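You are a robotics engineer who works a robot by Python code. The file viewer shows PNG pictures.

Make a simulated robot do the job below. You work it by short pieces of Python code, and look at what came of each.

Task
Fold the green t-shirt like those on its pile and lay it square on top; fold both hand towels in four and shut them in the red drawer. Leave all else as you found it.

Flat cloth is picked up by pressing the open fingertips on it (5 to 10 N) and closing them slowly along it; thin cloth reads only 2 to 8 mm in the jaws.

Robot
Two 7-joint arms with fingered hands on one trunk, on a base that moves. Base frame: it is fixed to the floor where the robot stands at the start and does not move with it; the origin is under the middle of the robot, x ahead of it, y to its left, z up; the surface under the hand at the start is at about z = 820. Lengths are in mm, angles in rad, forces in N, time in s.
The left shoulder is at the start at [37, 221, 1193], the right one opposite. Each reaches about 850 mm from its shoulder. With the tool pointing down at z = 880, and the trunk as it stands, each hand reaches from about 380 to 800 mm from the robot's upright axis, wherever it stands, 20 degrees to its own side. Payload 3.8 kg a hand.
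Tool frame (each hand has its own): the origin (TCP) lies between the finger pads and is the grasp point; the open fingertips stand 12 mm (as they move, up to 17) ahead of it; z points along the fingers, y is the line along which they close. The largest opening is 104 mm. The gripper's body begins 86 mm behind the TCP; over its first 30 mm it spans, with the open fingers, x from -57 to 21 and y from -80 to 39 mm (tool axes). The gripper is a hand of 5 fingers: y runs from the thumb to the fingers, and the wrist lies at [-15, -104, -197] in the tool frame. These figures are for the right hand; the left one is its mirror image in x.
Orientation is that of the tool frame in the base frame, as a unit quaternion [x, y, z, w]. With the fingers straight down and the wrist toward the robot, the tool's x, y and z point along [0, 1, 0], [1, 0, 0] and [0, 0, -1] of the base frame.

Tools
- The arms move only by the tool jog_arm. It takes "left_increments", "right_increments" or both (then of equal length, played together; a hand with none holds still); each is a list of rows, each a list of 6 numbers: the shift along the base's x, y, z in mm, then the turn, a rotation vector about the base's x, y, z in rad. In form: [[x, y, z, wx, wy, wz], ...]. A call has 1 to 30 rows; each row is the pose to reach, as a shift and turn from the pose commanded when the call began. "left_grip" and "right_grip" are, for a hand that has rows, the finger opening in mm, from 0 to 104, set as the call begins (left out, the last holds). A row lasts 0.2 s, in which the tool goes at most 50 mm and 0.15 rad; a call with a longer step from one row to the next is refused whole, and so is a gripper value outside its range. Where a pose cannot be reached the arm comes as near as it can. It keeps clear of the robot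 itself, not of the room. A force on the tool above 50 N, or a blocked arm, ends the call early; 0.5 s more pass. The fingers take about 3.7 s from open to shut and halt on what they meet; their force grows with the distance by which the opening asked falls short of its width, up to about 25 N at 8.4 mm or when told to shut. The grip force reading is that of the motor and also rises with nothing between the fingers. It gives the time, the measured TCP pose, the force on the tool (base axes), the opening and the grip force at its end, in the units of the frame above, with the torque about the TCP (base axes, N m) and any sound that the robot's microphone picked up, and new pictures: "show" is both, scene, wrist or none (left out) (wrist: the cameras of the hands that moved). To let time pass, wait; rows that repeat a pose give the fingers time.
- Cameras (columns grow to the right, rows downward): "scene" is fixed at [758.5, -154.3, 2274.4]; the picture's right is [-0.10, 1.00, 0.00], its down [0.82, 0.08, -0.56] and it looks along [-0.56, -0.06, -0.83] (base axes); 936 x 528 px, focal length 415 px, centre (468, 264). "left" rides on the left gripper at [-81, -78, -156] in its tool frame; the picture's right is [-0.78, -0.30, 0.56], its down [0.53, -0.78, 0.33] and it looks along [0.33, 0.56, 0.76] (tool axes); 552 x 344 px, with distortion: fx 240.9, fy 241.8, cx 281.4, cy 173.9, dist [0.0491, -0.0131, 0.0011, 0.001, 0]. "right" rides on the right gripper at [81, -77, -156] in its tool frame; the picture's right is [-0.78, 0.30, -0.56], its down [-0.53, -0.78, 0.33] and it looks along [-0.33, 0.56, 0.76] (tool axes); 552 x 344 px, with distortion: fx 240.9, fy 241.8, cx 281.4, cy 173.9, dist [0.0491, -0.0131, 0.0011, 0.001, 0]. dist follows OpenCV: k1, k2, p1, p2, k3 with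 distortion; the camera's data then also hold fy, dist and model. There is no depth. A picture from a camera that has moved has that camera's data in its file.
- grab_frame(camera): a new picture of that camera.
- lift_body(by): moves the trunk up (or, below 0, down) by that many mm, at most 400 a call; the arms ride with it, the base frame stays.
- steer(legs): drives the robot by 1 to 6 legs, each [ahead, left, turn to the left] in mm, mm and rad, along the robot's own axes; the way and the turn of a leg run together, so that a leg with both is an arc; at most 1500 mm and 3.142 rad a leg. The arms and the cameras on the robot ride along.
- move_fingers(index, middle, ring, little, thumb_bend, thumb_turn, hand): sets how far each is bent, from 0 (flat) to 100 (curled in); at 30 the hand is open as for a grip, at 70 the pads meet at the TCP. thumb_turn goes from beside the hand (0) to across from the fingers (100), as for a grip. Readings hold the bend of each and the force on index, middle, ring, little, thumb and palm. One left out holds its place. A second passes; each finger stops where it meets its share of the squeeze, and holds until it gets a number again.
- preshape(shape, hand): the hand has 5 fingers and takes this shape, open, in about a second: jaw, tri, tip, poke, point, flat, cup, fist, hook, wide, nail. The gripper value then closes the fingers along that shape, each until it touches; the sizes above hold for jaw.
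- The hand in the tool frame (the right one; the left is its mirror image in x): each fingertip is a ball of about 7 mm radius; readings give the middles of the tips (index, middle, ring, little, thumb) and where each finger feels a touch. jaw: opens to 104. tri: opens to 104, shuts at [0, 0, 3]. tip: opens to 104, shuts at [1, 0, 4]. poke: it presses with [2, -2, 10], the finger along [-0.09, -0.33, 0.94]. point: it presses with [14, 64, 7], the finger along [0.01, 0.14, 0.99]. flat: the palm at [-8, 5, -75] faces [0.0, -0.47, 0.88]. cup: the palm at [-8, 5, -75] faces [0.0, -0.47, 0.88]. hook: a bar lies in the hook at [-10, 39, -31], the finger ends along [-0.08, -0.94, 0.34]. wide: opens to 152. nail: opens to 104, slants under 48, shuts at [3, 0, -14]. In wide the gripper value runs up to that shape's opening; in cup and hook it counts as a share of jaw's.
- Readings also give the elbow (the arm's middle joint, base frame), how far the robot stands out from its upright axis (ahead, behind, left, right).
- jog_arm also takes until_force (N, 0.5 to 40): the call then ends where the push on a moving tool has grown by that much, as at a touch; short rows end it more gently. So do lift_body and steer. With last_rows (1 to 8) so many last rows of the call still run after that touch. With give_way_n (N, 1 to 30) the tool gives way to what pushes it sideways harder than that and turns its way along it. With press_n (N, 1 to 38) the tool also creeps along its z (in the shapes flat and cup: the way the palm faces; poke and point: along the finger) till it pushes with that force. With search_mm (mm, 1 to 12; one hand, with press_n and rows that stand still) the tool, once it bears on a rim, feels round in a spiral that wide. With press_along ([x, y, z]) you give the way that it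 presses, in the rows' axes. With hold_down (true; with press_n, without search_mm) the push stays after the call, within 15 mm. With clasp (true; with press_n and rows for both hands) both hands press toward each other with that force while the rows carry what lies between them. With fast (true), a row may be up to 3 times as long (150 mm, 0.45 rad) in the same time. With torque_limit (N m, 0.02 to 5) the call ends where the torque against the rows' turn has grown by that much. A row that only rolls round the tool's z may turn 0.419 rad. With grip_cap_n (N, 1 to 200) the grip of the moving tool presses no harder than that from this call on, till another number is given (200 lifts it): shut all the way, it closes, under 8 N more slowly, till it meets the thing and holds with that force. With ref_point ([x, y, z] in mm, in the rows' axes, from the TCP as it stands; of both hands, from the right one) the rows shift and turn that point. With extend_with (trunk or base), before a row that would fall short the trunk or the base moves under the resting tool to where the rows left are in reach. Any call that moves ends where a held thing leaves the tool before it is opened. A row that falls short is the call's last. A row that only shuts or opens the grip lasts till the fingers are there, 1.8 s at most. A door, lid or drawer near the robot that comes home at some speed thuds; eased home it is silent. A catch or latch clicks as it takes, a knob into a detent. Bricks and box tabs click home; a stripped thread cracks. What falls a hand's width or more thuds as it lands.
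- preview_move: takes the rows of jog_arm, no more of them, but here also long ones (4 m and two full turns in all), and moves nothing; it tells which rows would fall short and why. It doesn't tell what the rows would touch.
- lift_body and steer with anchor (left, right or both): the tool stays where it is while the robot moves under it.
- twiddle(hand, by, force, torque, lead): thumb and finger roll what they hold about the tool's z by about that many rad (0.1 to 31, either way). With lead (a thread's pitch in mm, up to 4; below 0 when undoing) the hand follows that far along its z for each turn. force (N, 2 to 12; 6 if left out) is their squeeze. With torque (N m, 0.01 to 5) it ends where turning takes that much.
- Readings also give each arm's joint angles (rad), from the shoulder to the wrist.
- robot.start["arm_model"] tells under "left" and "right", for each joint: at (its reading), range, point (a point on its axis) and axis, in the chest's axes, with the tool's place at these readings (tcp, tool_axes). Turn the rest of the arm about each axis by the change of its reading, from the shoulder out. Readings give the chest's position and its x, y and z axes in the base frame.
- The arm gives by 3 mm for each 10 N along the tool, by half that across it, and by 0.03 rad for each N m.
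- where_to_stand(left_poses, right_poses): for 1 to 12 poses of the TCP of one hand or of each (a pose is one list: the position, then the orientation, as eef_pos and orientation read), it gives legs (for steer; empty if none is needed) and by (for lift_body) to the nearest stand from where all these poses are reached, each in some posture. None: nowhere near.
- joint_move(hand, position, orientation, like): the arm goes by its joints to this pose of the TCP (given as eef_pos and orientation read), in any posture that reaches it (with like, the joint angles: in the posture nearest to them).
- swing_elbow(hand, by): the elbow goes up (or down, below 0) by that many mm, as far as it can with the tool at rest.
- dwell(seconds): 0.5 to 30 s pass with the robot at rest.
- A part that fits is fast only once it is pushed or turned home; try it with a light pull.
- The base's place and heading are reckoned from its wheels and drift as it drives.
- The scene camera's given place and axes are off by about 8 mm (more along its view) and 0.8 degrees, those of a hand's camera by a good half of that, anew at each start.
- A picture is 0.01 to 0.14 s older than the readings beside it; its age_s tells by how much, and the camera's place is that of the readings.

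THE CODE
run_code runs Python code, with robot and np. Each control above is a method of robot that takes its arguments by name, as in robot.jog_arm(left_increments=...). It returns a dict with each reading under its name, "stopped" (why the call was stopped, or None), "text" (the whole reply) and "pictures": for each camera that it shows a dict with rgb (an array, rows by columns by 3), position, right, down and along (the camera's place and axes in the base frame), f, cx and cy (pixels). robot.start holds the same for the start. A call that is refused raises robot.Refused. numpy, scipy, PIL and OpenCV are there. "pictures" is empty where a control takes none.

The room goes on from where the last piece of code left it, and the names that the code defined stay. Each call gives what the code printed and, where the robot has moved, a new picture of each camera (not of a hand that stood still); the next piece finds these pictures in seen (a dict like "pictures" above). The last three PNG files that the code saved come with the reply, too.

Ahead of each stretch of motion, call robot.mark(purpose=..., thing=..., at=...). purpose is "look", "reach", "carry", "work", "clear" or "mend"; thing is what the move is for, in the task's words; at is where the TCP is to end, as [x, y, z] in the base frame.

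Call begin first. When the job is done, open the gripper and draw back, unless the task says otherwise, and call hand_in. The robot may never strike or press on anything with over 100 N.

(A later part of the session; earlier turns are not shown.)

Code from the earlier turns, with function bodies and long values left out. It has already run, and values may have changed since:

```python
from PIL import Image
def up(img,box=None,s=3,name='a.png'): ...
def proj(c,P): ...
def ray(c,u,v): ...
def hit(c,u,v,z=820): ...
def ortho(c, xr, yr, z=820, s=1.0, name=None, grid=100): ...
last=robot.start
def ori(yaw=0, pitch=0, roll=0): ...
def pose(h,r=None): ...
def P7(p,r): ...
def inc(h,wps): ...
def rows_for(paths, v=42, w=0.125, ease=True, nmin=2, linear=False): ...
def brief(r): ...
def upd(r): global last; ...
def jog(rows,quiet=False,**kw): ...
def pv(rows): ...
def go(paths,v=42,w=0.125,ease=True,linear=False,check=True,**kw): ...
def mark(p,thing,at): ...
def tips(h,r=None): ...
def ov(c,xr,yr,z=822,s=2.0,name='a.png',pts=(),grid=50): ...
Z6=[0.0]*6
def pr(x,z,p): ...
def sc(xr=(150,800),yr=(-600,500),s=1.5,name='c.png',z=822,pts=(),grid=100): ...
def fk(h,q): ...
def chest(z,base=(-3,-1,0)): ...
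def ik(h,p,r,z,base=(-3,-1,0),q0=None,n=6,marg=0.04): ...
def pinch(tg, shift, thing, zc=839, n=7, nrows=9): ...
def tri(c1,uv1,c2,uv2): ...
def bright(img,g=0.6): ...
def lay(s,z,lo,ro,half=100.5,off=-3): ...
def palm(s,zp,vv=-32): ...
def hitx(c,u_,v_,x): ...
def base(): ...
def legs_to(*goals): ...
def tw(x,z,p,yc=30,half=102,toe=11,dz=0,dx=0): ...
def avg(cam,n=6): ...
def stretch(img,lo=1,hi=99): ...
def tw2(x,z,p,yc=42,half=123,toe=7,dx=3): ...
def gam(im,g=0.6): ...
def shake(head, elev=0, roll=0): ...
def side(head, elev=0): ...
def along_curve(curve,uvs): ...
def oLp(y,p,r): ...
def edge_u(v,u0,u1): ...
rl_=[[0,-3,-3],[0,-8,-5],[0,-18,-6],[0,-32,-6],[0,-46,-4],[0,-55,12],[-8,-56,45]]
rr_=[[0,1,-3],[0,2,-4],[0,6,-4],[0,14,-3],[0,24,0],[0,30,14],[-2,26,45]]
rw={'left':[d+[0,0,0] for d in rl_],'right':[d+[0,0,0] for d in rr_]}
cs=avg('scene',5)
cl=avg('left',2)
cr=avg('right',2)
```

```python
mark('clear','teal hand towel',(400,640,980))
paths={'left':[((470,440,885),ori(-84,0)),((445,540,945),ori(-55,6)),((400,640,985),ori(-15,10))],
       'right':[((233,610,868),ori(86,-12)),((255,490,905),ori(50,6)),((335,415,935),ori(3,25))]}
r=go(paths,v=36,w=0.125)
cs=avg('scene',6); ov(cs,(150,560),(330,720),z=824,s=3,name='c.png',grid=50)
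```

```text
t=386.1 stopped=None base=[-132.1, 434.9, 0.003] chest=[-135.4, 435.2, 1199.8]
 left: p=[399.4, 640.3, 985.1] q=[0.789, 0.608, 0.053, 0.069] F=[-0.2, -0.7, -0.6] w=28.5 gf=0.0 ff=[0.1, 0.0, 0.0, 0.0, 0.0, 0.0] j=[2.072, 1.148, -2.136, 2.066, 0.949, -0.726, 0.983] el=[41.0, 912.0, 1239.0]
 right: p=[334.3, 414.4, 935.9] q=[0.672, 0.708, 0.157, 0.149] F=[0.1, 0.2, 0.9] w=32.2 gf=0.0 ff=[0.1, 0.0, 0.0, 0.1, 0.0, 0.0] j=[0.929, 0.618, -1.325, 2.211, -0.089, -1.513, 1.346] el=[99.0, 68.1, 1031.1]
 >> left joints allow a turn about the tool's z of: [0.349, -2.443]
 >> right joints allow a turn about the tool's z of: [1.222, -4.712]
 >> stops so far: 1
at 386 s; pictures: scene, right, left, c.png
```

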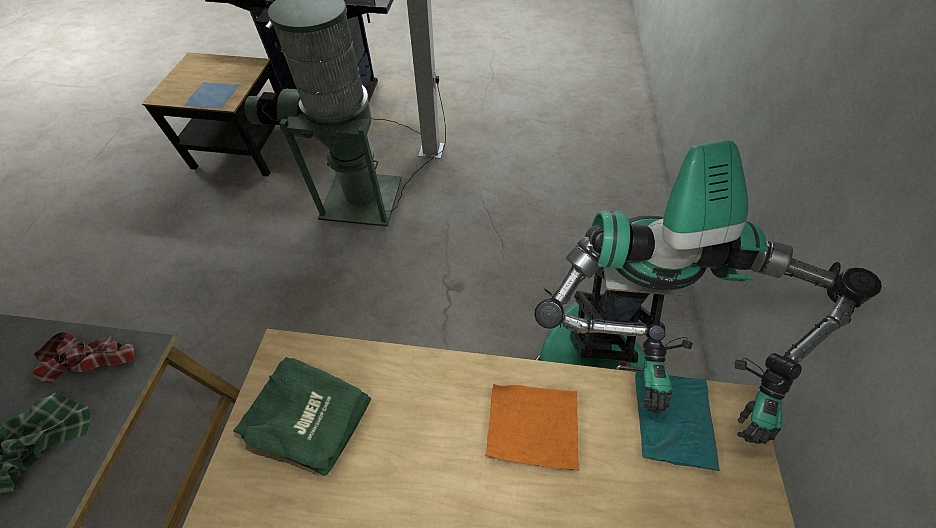

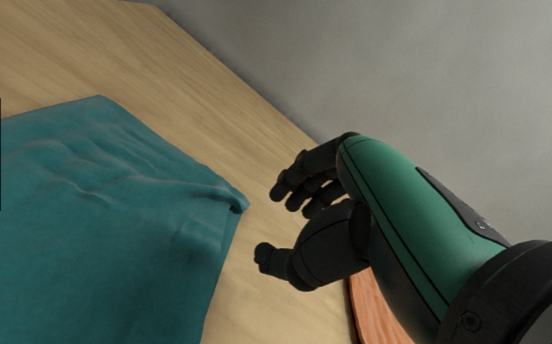

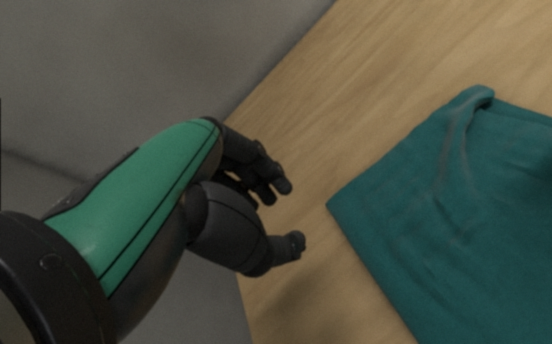

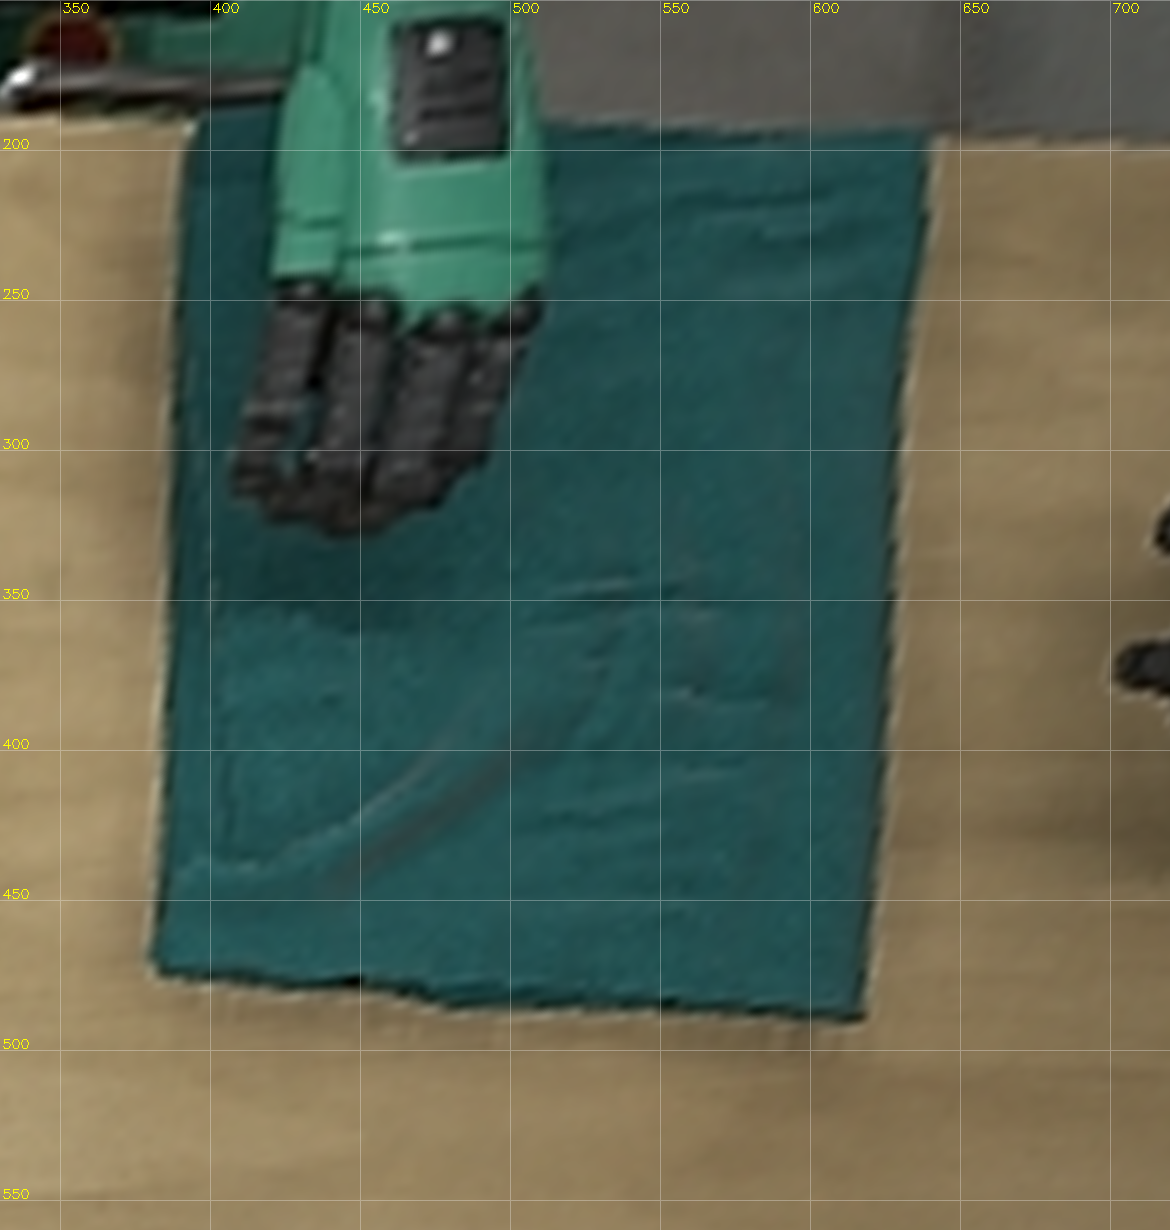

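```python
mark('reach','red drawer',(145,445,736))
r=upd(robot.steer(legs=legs_to((-375,465,0.0)))); brief(r)
H0=avg('right',4); cs=avg('scene',6); ov(cs,(120,560),(330,720),z=824,s=3,name='c.png',grid=50)
up(gam(H0['rgb']),None,2.5,'a.png')
```

```text
t=388.4 stopped=None base=[-381.0, 463.5, -0.004] chest=[-388.8, 466.3, 1200.1]
 left: p=[146.9, 669.3, 986.2] q=[0.79, 0.607, 0.053, 0.069] F=[-0.2, -0.3, -0.2] w=28.5 gf=0.0 ff=[0.0, 0.1, 0.0, 0.0, 0.1, 0.0] j=[2.073, 1.147, -2.138, 2.065, 0.955, -0.726, 0.979] el=[-210.1, 943.0, 1239.0]
 right: p=[80.9, 444.4, 936.6] q=[0.672, 0.707, 0.159, 0.15] F=[0.0, 0.1, 0.5] w=32.2 gf=0.1 ff=[0.0, 0.0, 0.1, 0.1, 0.0, 0.0] j=[0.927, 0.62, -1.325, 2.213, -0.093, -1.51, 1.349] el=[-155.0, 98.0, 1031.0]
 >> stops so far: 1
at 388 s; pictures: scene, right, left, c.png, a.png
```

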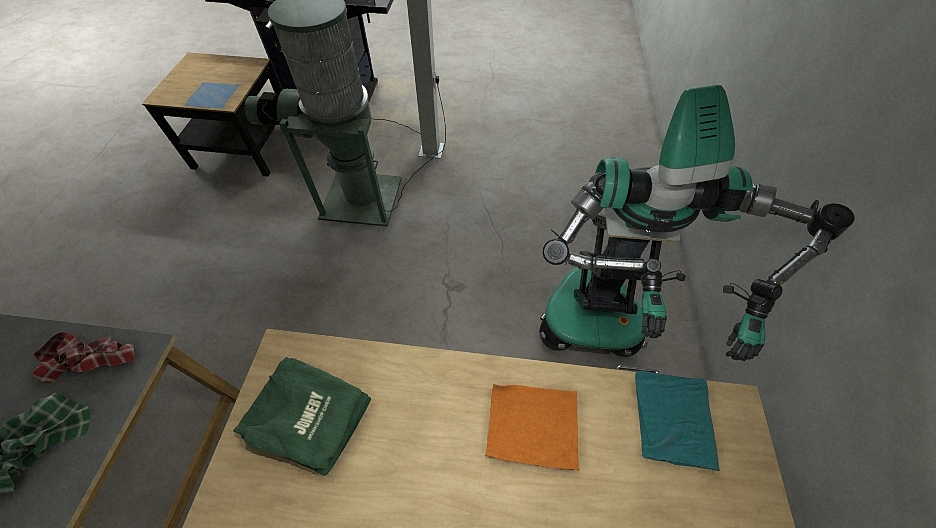

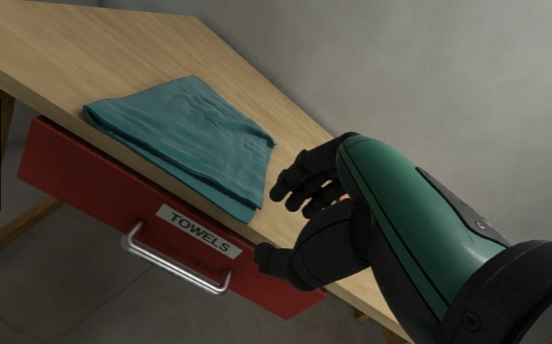

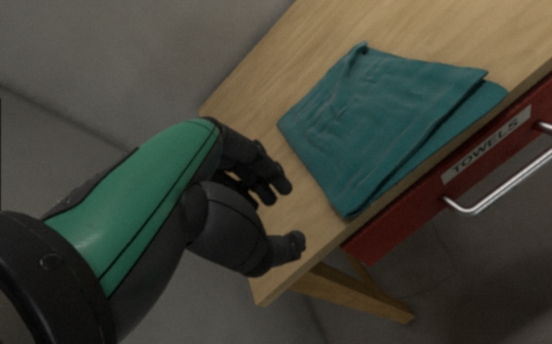

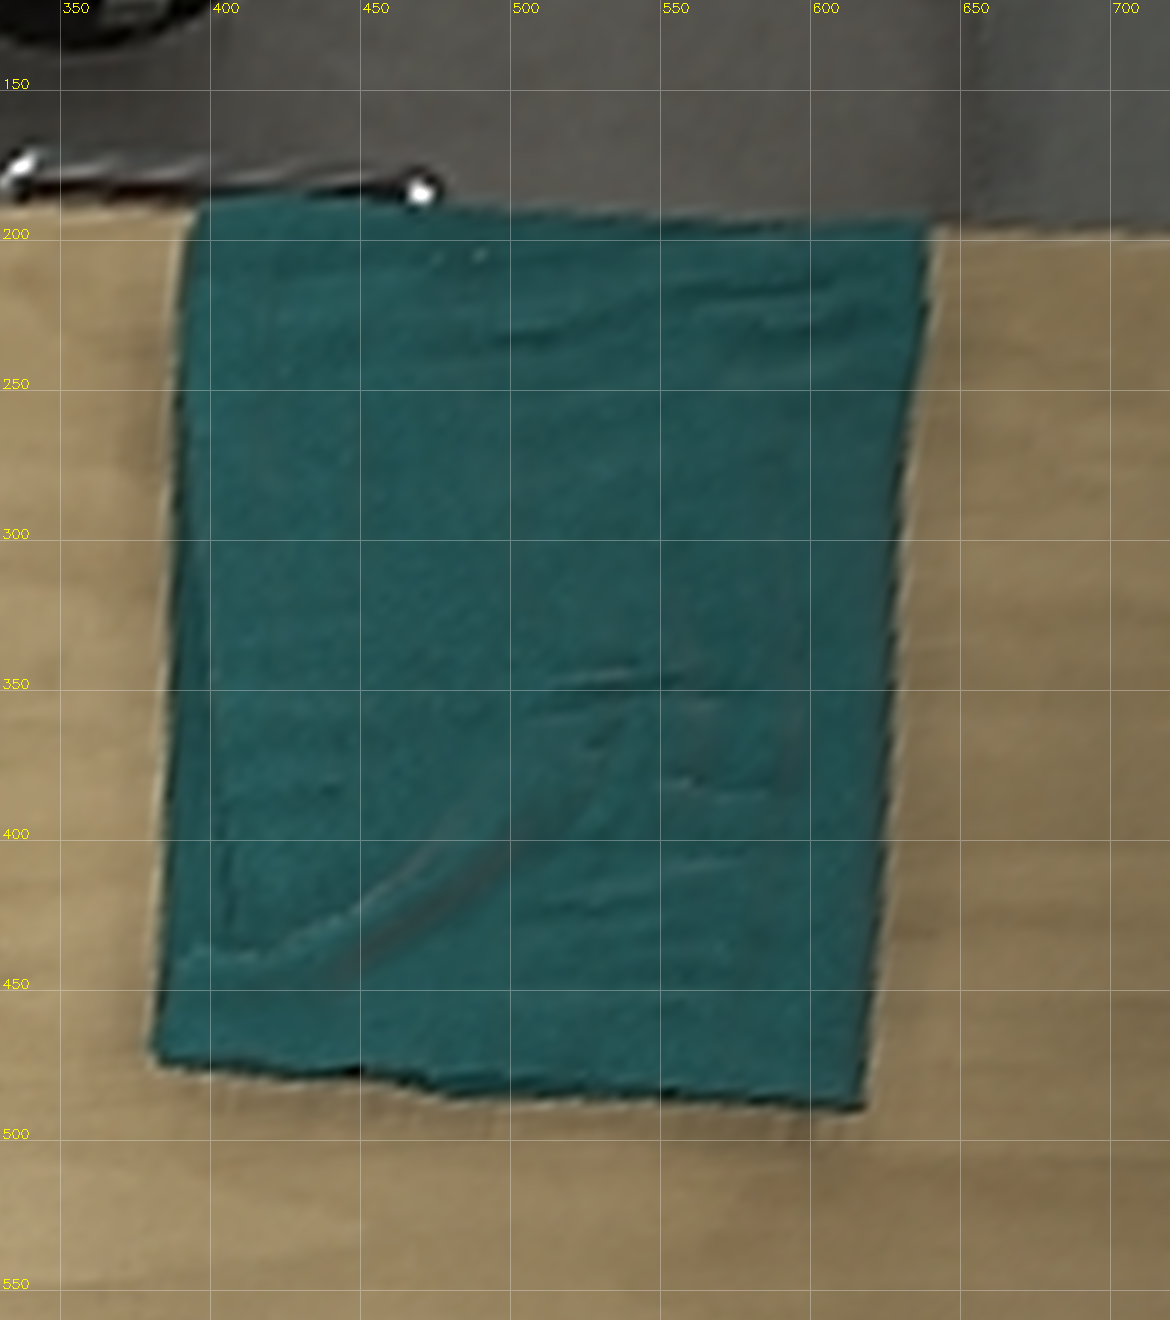

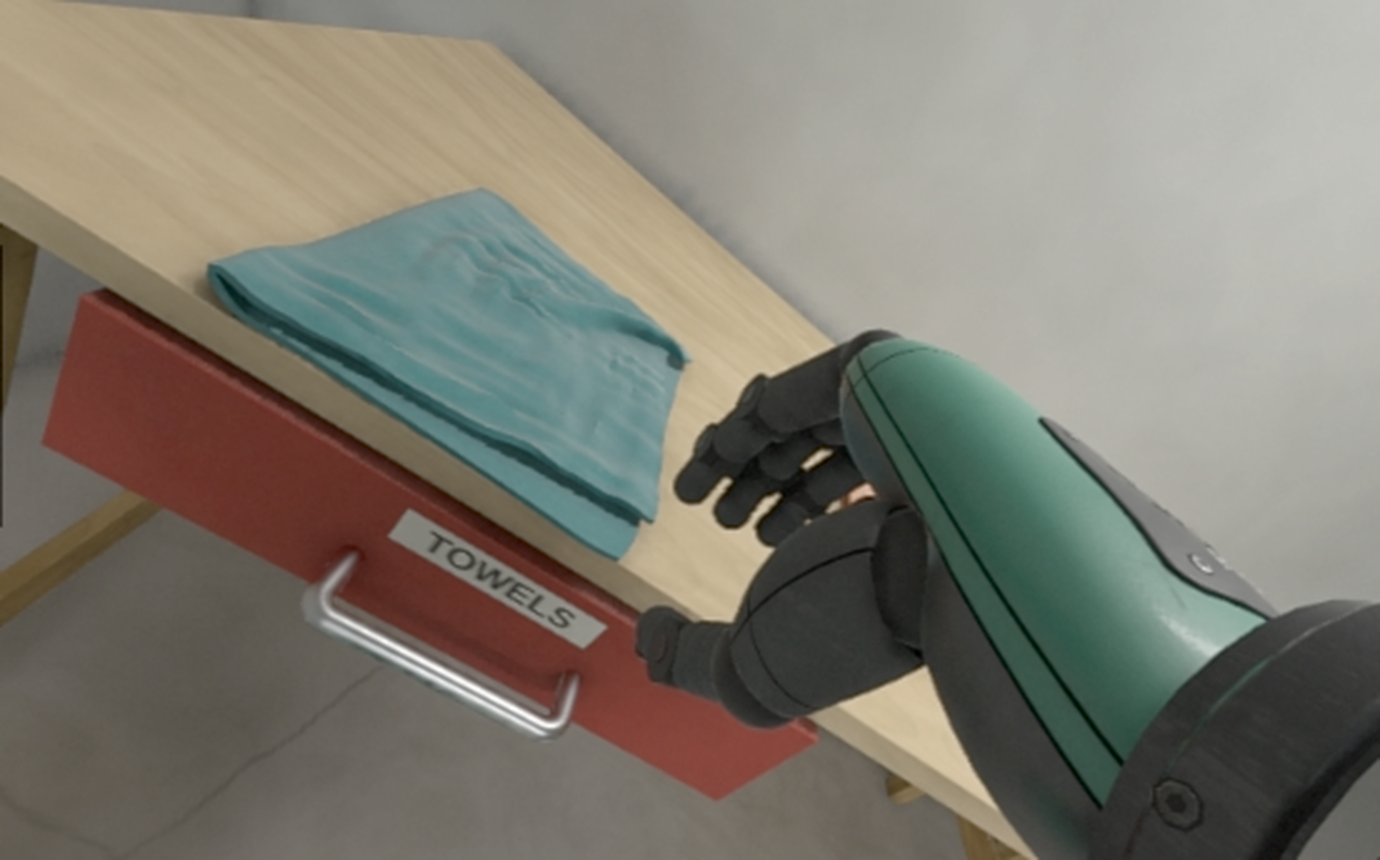

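```python
HL=avg('left',4)
up(gam(HL['rgb']),(400,80,552,260),7,'a.png'); up(gam(H0['rgb']),(100,190,260,320),8,'b.png')
for nm,a,b in [('Lpost',(140.8,222),(445,200)),('Rpost',(228,271),(540,125)),('Lbend',(128.8,243),(470,211))]:
    print(nm,tri(H0,a,HL,b),tri(H0,np.array(a)+[3,0],HL,np.array(b)+[-2,2.6]))
for uv in [(150,255),(170,266),(190,277),(210,288)]: print(uv,hit(H0,*uv,736).round(1))
```

```text
Lpost (array([179., 532., 730.]), 5.4) (array([184., 532., 722.]), 2.2)
Rpost (array([172., 387., 735.]), 9.7) (array([176., 384., 729.]), 1.9)
Lbend (array([147., 526., 728.]), 8.8) (array([152., 526., 720.]), 1.9)
(150, 255) [136.8 500.1 736. ]
(170, 266) [135.3 471.8 736. ]
(190, 277) [133.9 442.  736. ]
(210, 288) [132.5 410.6 736. ]
at 388 s; pictures: a.png, b.png
```

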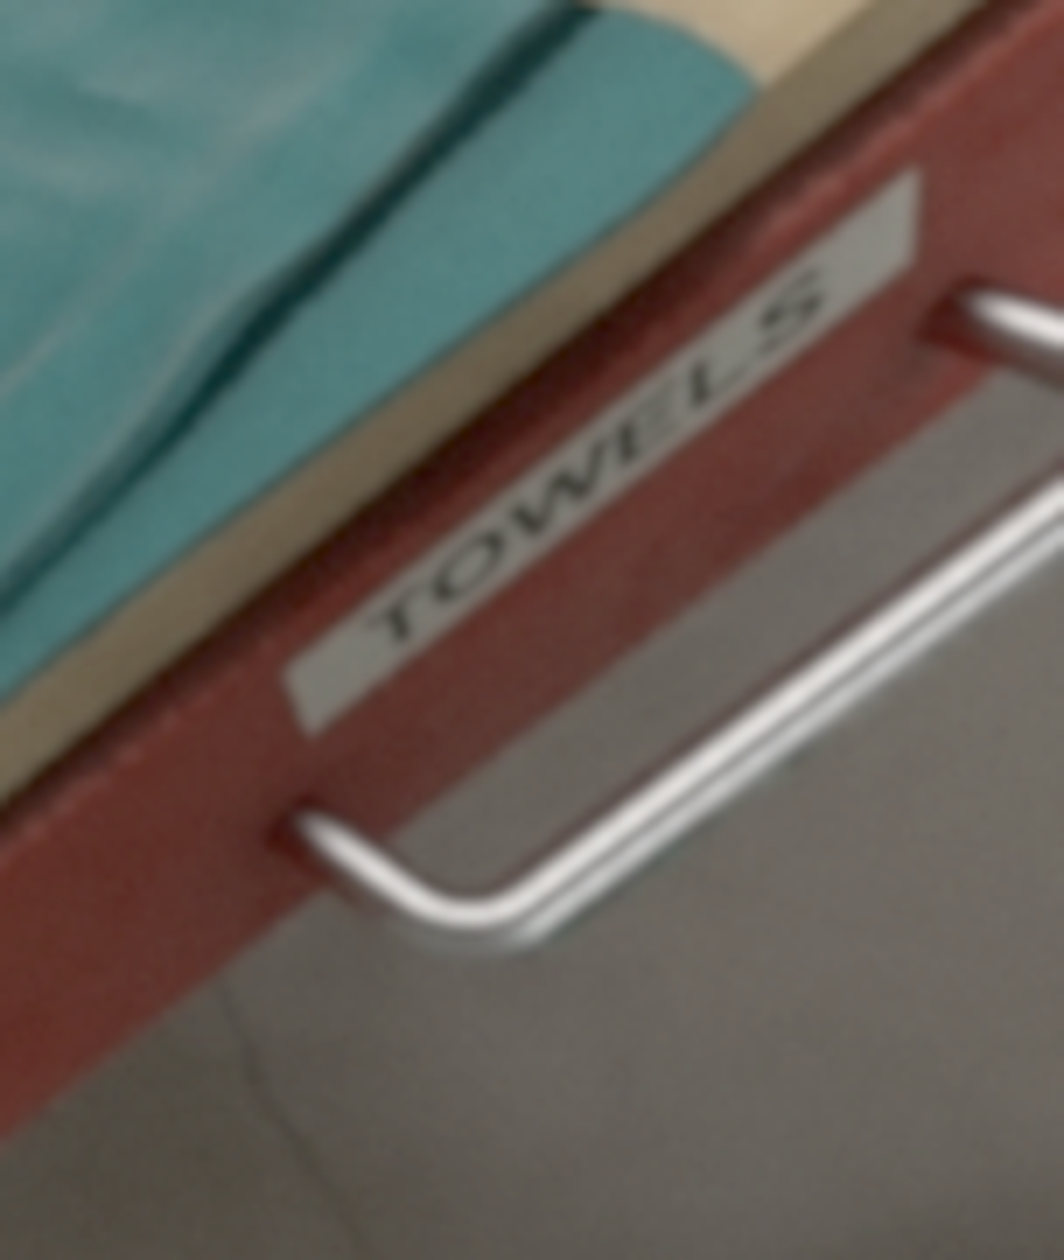

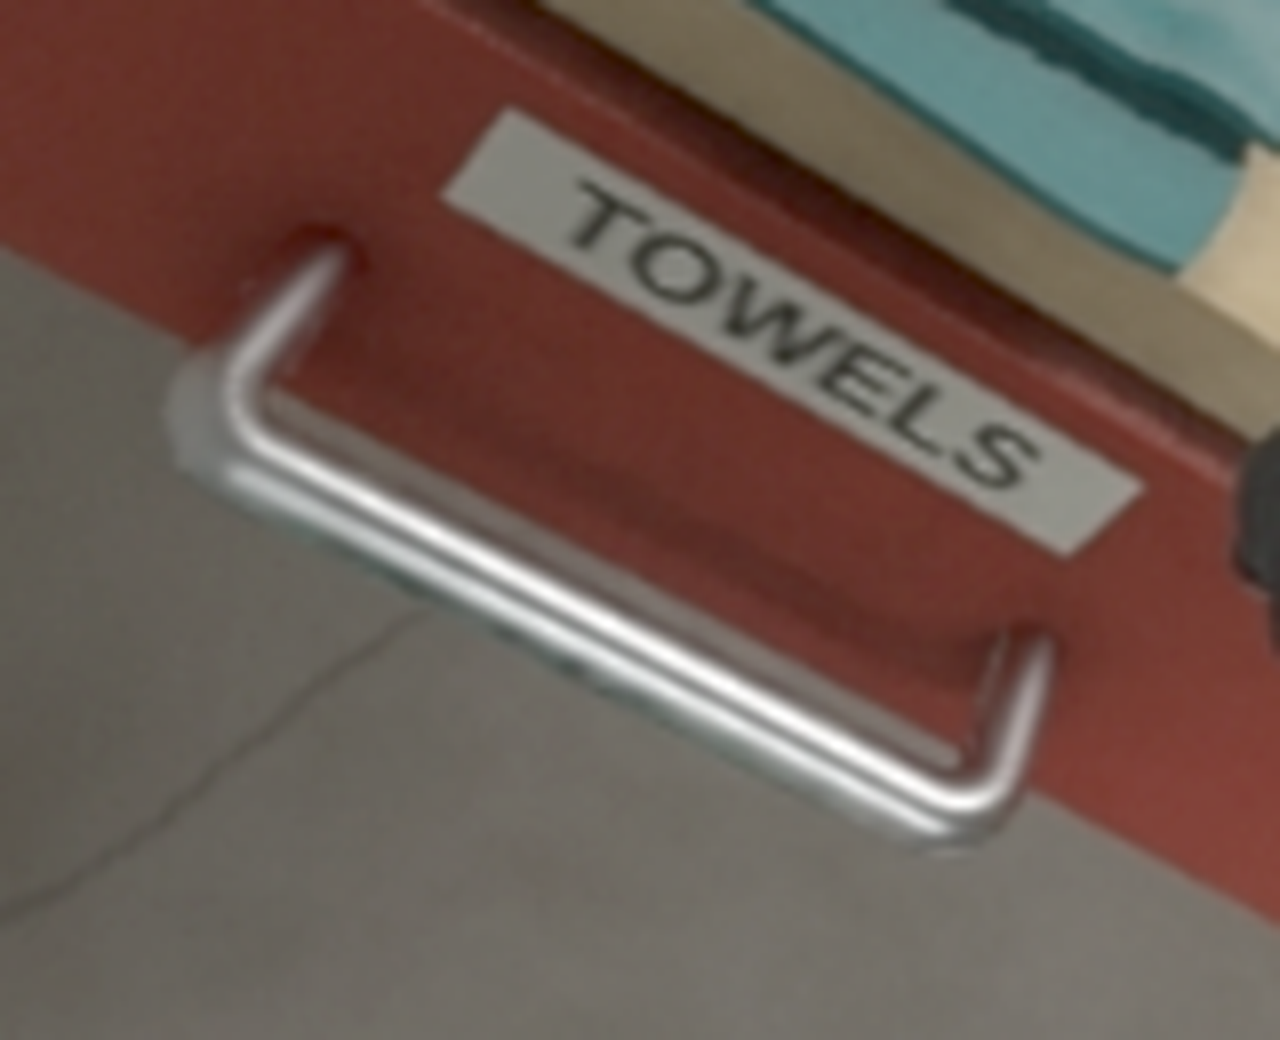

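```python
oH=ori(-2,33)
mark('reach','red drawer',(142,462,731))
r=go({'right':[((85,455,850),ori(0,30)),((108,463,783),oH)]},v=30)
H1=avg('right',4); up(gam(H1['rgb']),None,2.5,'a.png'); print(tips('right').round(1))
```

```text
t=390.2 stopped=None base=[-380.9, 463.5, -0.004] chest=[-387.6, 465.9, 1200.6]
 left: p=[148.2, 669.2, 985.2] q=[0.79, 0.607, 0.052, 0.069] F=[-0.1, -0.6, -0.2] w=28.5 gf=0.1 ff=[0.1, 0.0, 0.0, 0.1, 0.0, 0.0] j=[2.072, 1.147, -2.138, 2.065, 0.951, -0.724, 0.981] el=[-208.9, 943.0, 1240.0]
 right: p=[109.5, 463.1, 782.0] q=[0.691, 0.665, 0.198, 0.204] F=[0.1, 0.5, 0.5] w=32.2 gf=0.0 ff=[0.1, 0.1, 0.1, 0.0, 0.1, 0.0] j=[0.752, 0.426, -1.52, 1.698, -0.56, -1.326, 1.7] el=[-176.1, 151.0, 978.9]
 >> right joints allow a turn about the tool's z of: [1.92, -1.92]
 >> stops so far: 1
[[131.6 469.2 791.9]
 [130.9 450.4 791.1]
 [130.2 434.8 795.7]
 [123.2 418.8 806. ]
 [ 90.6 464.2 766. ]]
at 390 s; pictures: scene, right, a.png
```

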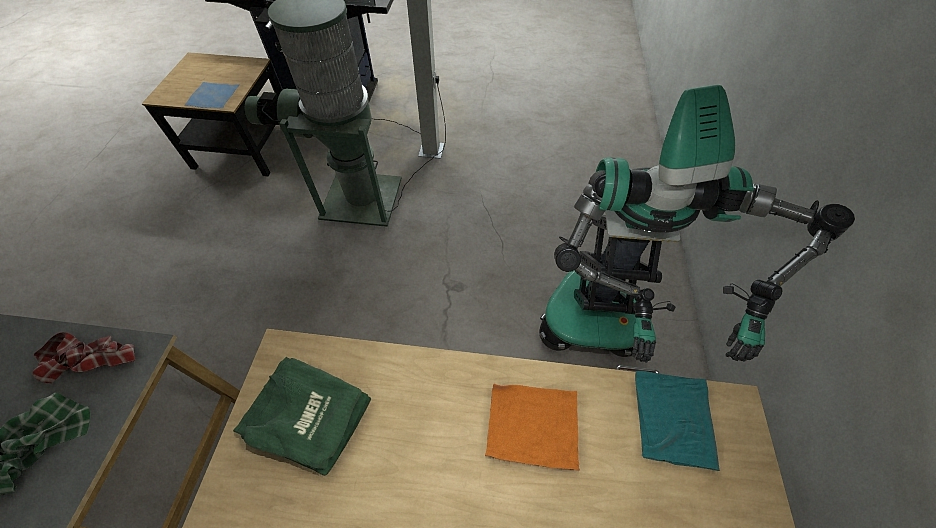

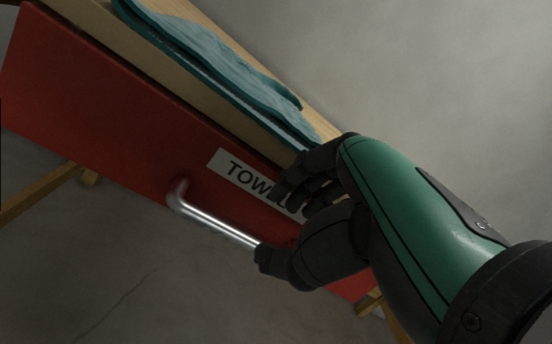

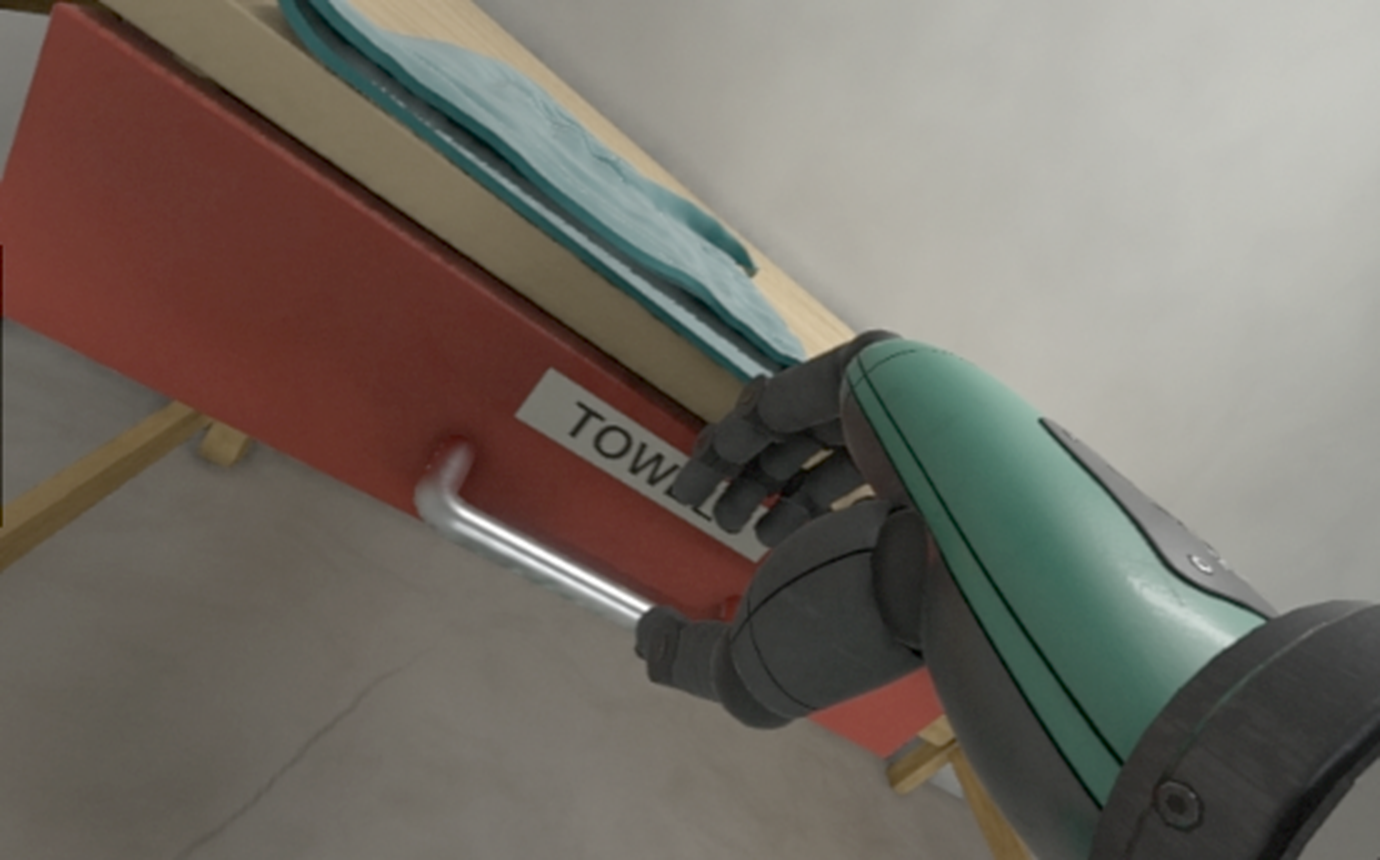

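```python
def bar_line(c1,a1,b1,c2,a2,b2,d=(0,0)):
    d=np.array(d); n1=np.cross(ray(c1,*(a1+d)),ray(c1,*(b1+d))); n2=np.cross(ray(c2,*(a2+d)),ray(c2,*(b2+d)))
    out=[]
    for y in (420,460,500):
        out.append(np.linalg.solve(np.array([n1,n2,[0,1,0]]),[n1@np.array(c1['position']),n2@np.array(c2['position']),y]).round(1))
    return out
A=np.array
for d in [(0,0),(5.8,-0.4)]:
    print(bar_line(H0,A([100+300/8,190+480/8]),A([100+900/8,190+785/8]),H1,A([470/2.5,530/2.5]),A([630/2.5,613/2.5]),d))
    print(' label corner',tri(H0,A([100+440/8,190+195/8])+d,H1,A([515/2.5,415/2.5])+d),' front top-left',tri(H0,A([82/2.5,297/2.5])+d,H1,A([55/2.5,8/2.5])+d))
```

```text
[array([146.5, 420. , 716.3]), array([146.8, 460. , 716.9]), array([147. , 500. , 717.5])]
 label corner (array([183., 524., 748.]), 0.8)  front top-left (array([193., 690., 781.]), 0.3)
[array([150.4, 420. , 717.1]), array([150.6, 460. , 717.5]), array([150.8, 500. , 717.9])]
 label corner (array([188., 519., 749.]), 0.1)  front top-left (array([195., 688., 782.]), 2.1)
at 390 s; pictures: none, as the robot has not moved
```

```python
r=go({'right':[((145.5,463,717),oH)]},v=14,until_force=4)
H2=avg('right',2); up(gam(H2['rgb']),(100,100,400,320),4.5,'a.png'); print(tips('right').round(1))
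```

```text
t=393.5 stopped=None base=[-380.9, 463.5, -0.004] chest=[-386.9, 466.0, 1199.7]
 left: p=[148.3, 669.3, 985.2] q=[0.79, 0.607, 0.053, 0.069] F=[-0.2, -0.5, -0.3] w=28.5 gf=0.3 ff=[0.0, 0.1, 0.0, 0.0, 0.1, 0.0] j=[2.075, 1.147, -2.138, 2.065, 0.955, -0.726, 0.979] el=[-210.0, 943.0, 1239.1]
 right: p=[145.0, 462.6, 717.3] q=[0.69, 0.667, 0.196, 0.204] F=[0.0, 0.3, 0.6] w=32.2 gf=0.1 ff=[0.0, 0.0, 0.0, 0.0, 0.0, 0.0] j=[0.744, 0.311, -1.538, 1.367, -0.618, -1.152, 1.843] el=[-172.9, 184.1, 969.0]
 >> right joints allow a turn about the tool's z of: [1.745, -5.934]
 >> stops so far: 1
[[167.1 468.8 727.1]
 [166.4 450.  726.4]
 [165.9 434.4 731.1]
 [158.9 418.4 741.4]
 [126.  463.6 701.4]]
at 394 s; pictures: scene, right, a.png
```

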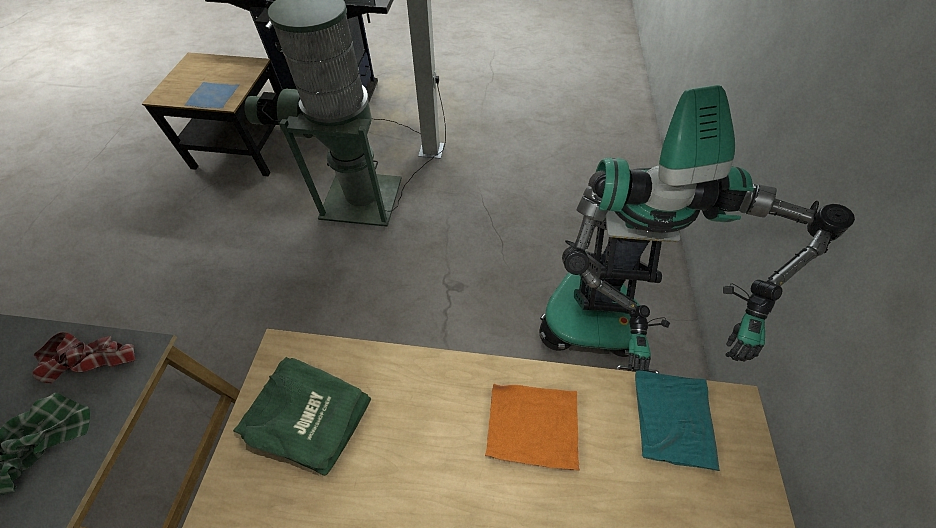

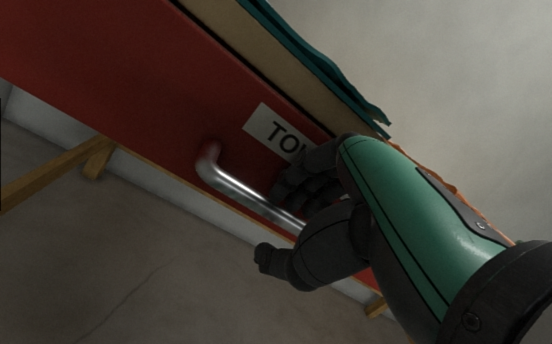

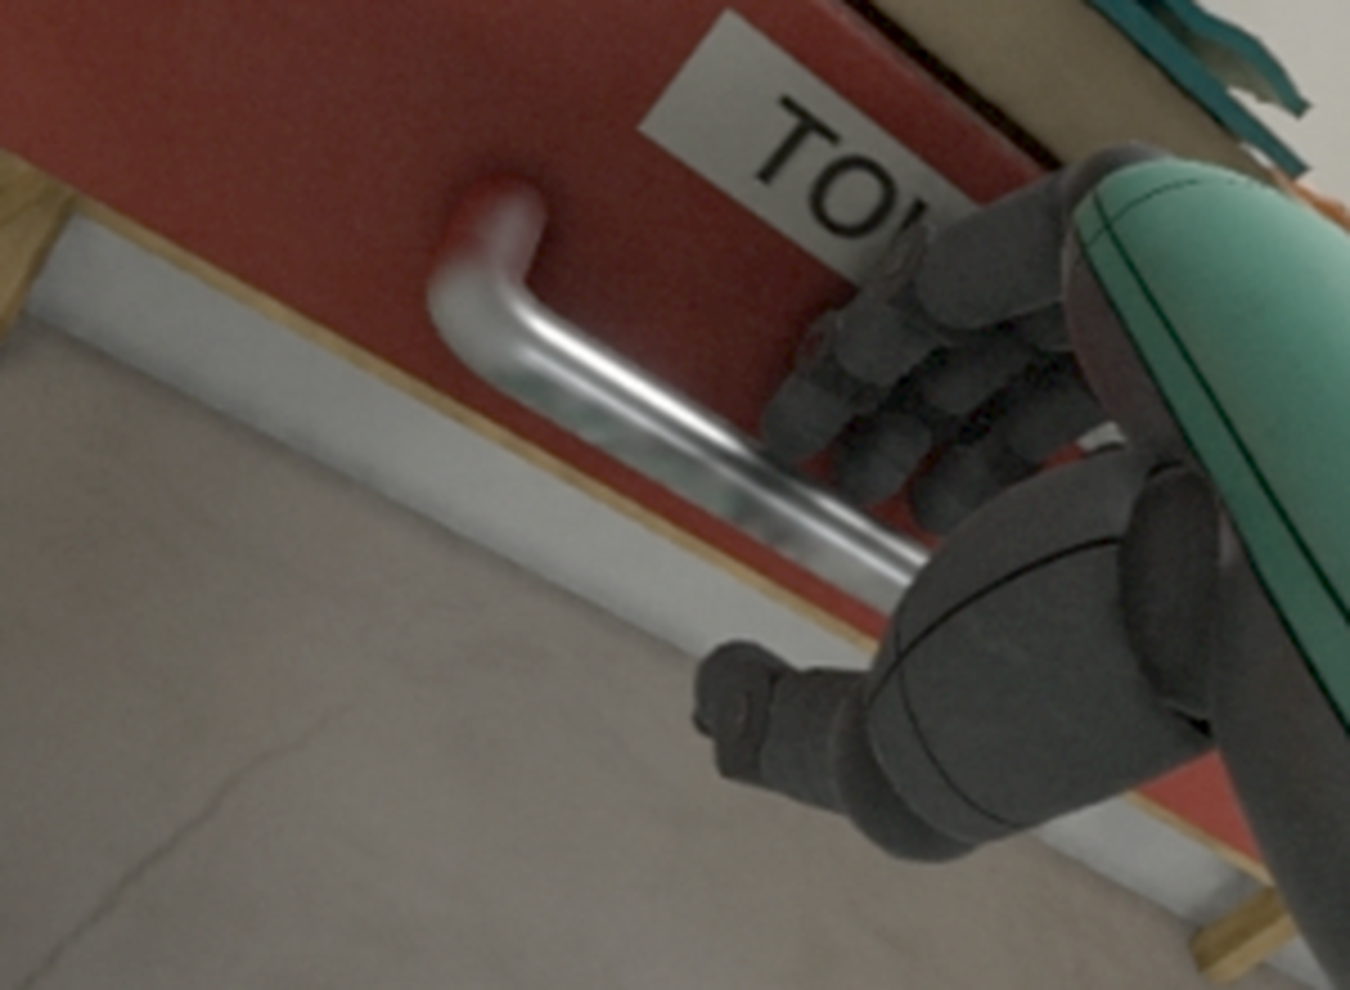

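```python
a2,b2=A([100+570/4.5,100+368/4.5]),A([100+870/4.5,100+552/4.5])
p,o=pose('right')
for d in [(0,0),(5.8,-0.4)]:
    for c,a,b in [(H0,A([100+300/8,190+480/8]),A([100+900/8,190+785/8])),(H1,A([470/2.5,530/2.5]),A([630/2.5,613/2.5]))]:
        q=bar_line(c,a,b,H2,a2,b2,d)[1]; print(d,q,'tool',o.inv().apply(q-p).round(1))
```

```text
(0, 0) [143.6 460.  722. ] tool [-2.7  1.4 -4.7]
(0, 0) [134.1 460.  727.4] tool [ -3.   -3.6 -14.3]
(5.8, -0.4) [147.1 460.  723. ] tool [-2.5  4.9 -3.6]
(5.8, -0.4) [136.9 460.  728.6] tool [ -2.9  -0.6 -13.8]
at 394 s; pictures: none, as the robot has not moved
```

```python
mark('work','red drawer',(45,465,718))
r=jog({'right':[Z6]*6},right_grip=0); print(tips('right').round(1))
r=jog({'right':[[-s,0.02*s,0,0,0,0] for s in np.r_[2,5,np.arange(10,101,5)]]},until_force=30,give_way_n=6)
```

```text
t=395.7 stopped=None base=[-380.8, 463.5, -0.004] chest=[-386.2, 466.0, 1199.6]
 left: p=[148.9, 669.2, 984.9] q=[0.79, 0.607, 0.052, 0.069] F=[-0.2, -0.6, -0.2] w=28.5 gf=0.1 ff=[0.0, 0.0, 0.1, 0.1, 0.0, 0.1] j=[2.075, 1.147, -2.138, 2.066, 0.955, -0.726, 0.979] el=[-208.9, 943.0, 1238.9]
 right: p=[147.1, 461.2, 715.8] q=[0.687, 0.669, 0.193, 0.207] F=[5.1, 0.0, 0.5] w=0.0 gf=24.8 ff=[15.1, 5.4, 2.0, 8.1, 24.3, 0.0] j=[0.747, 0.307, -1.539, 1.358, -0.616, -1.148, 1.836] el=[-172.1, 184.1, 969.1]
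 >> right joints allow a turn about the tool's z of: [1.745, -5.934]
 >> stops so far: 1
[[155.5 469.5 716.1]
 [152.7 449.4 714.6]
 [156.3 433.9 722.7]
 [149.3 419.4 732.1]
 [143.3 461.5 710.6]]
t=400.3 stopped=None base=[-380.8, 463.5, -0.004] chest=[-385.2, 466.2, 1199.7]
 left: p=[150.1, 669.5, 984.4] q=[0.79, 0.607, 0.052, 0.069] F=[-0.1, -0.6, -0.2] w=28.5 gf=0.0 ff=[0.0, 0.0, 0.0, 0.1, 0.1, 0.0] j=[2.075, 1.147, -2.138, 2.065, 0.955, -0.726, 0.979] el=[-208.9, 943.0, 1238.9]
 right: p=[52.2, 463.9, 715.4] q=[0.684, 0.673, 0.188, 0.21] F=[14.3, 2.3, 0.6] w=0.0 gf=24.9 ff=[16.5, 7.4, 2.6, 6.7, 21.6, 0.1] j=[0.602, 0.396, -1.581, 1.613, -0.735, -1.339, 1.799] el=[-211.2, 158.8, 951.0]
 >> right joints allow a turn about the tool's z of: [1.745, -2.094]
 >> stops so far: 1
at 400 s; pictures: scene, right
```

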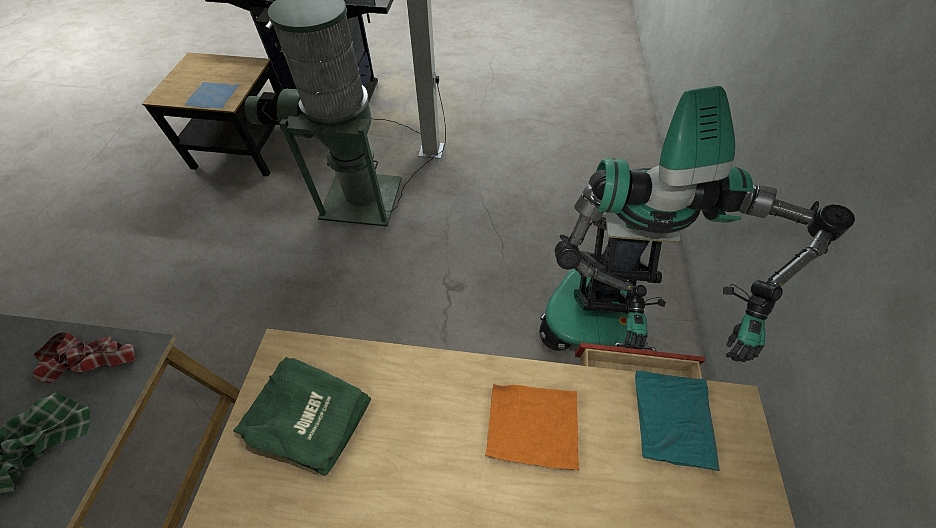

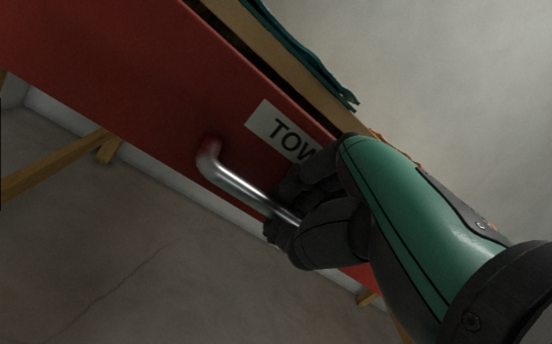

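```python
mark('work','red drawer',(-180,472,716))
r=upd(robot.steer(legs=[[-235,8,0]],until_force=12)); brief(r)
cs=avg('scene',4); ov(cs,(-300,300),(150,760),z=720,s=2,name='c.png',grid=50)
HL=avg('left',3); up(gam(HL['rgb']),None,2.5,'a.png')
```

```text
t=405.7 stopped=None base=[-613.9, 472.4, 0.007] chest=[-615.1, 474.1, 1199.7]
 left: p=[-82.1, 682.5, 984.5] q=[0.788, 0.61, 0.052, 0.068] F=[-0.2, -0.5, -0.2] w=28.5 gf=0.1 ff=[0.1, 0.0, 0.0, 0.0, 0.0, 0.0] j=[2.075, 1.147, -2.138, 2.065, 0.955, -0.726, 0.979] el=[-443.8, 953.1, 1238.8]
 right: p=[-177.6, 471.7, 714.7] q=[0.684, 0.673, 0.187, 0.21] F=[13.2, -6.2, 0.7] w=0.0 gf=25.5 ff=[17.1, 6.6, 2.5, 5.1, 21.5, 0.1] j=[0.6, 0.403, -1.58, 1.614, -0.735, -1.344, 1.801] el=[-439.1, 167.0, 952.0]
 >> stops so far: 1
at 406 s; pictures: scene, right, left, c.png, a.png
```

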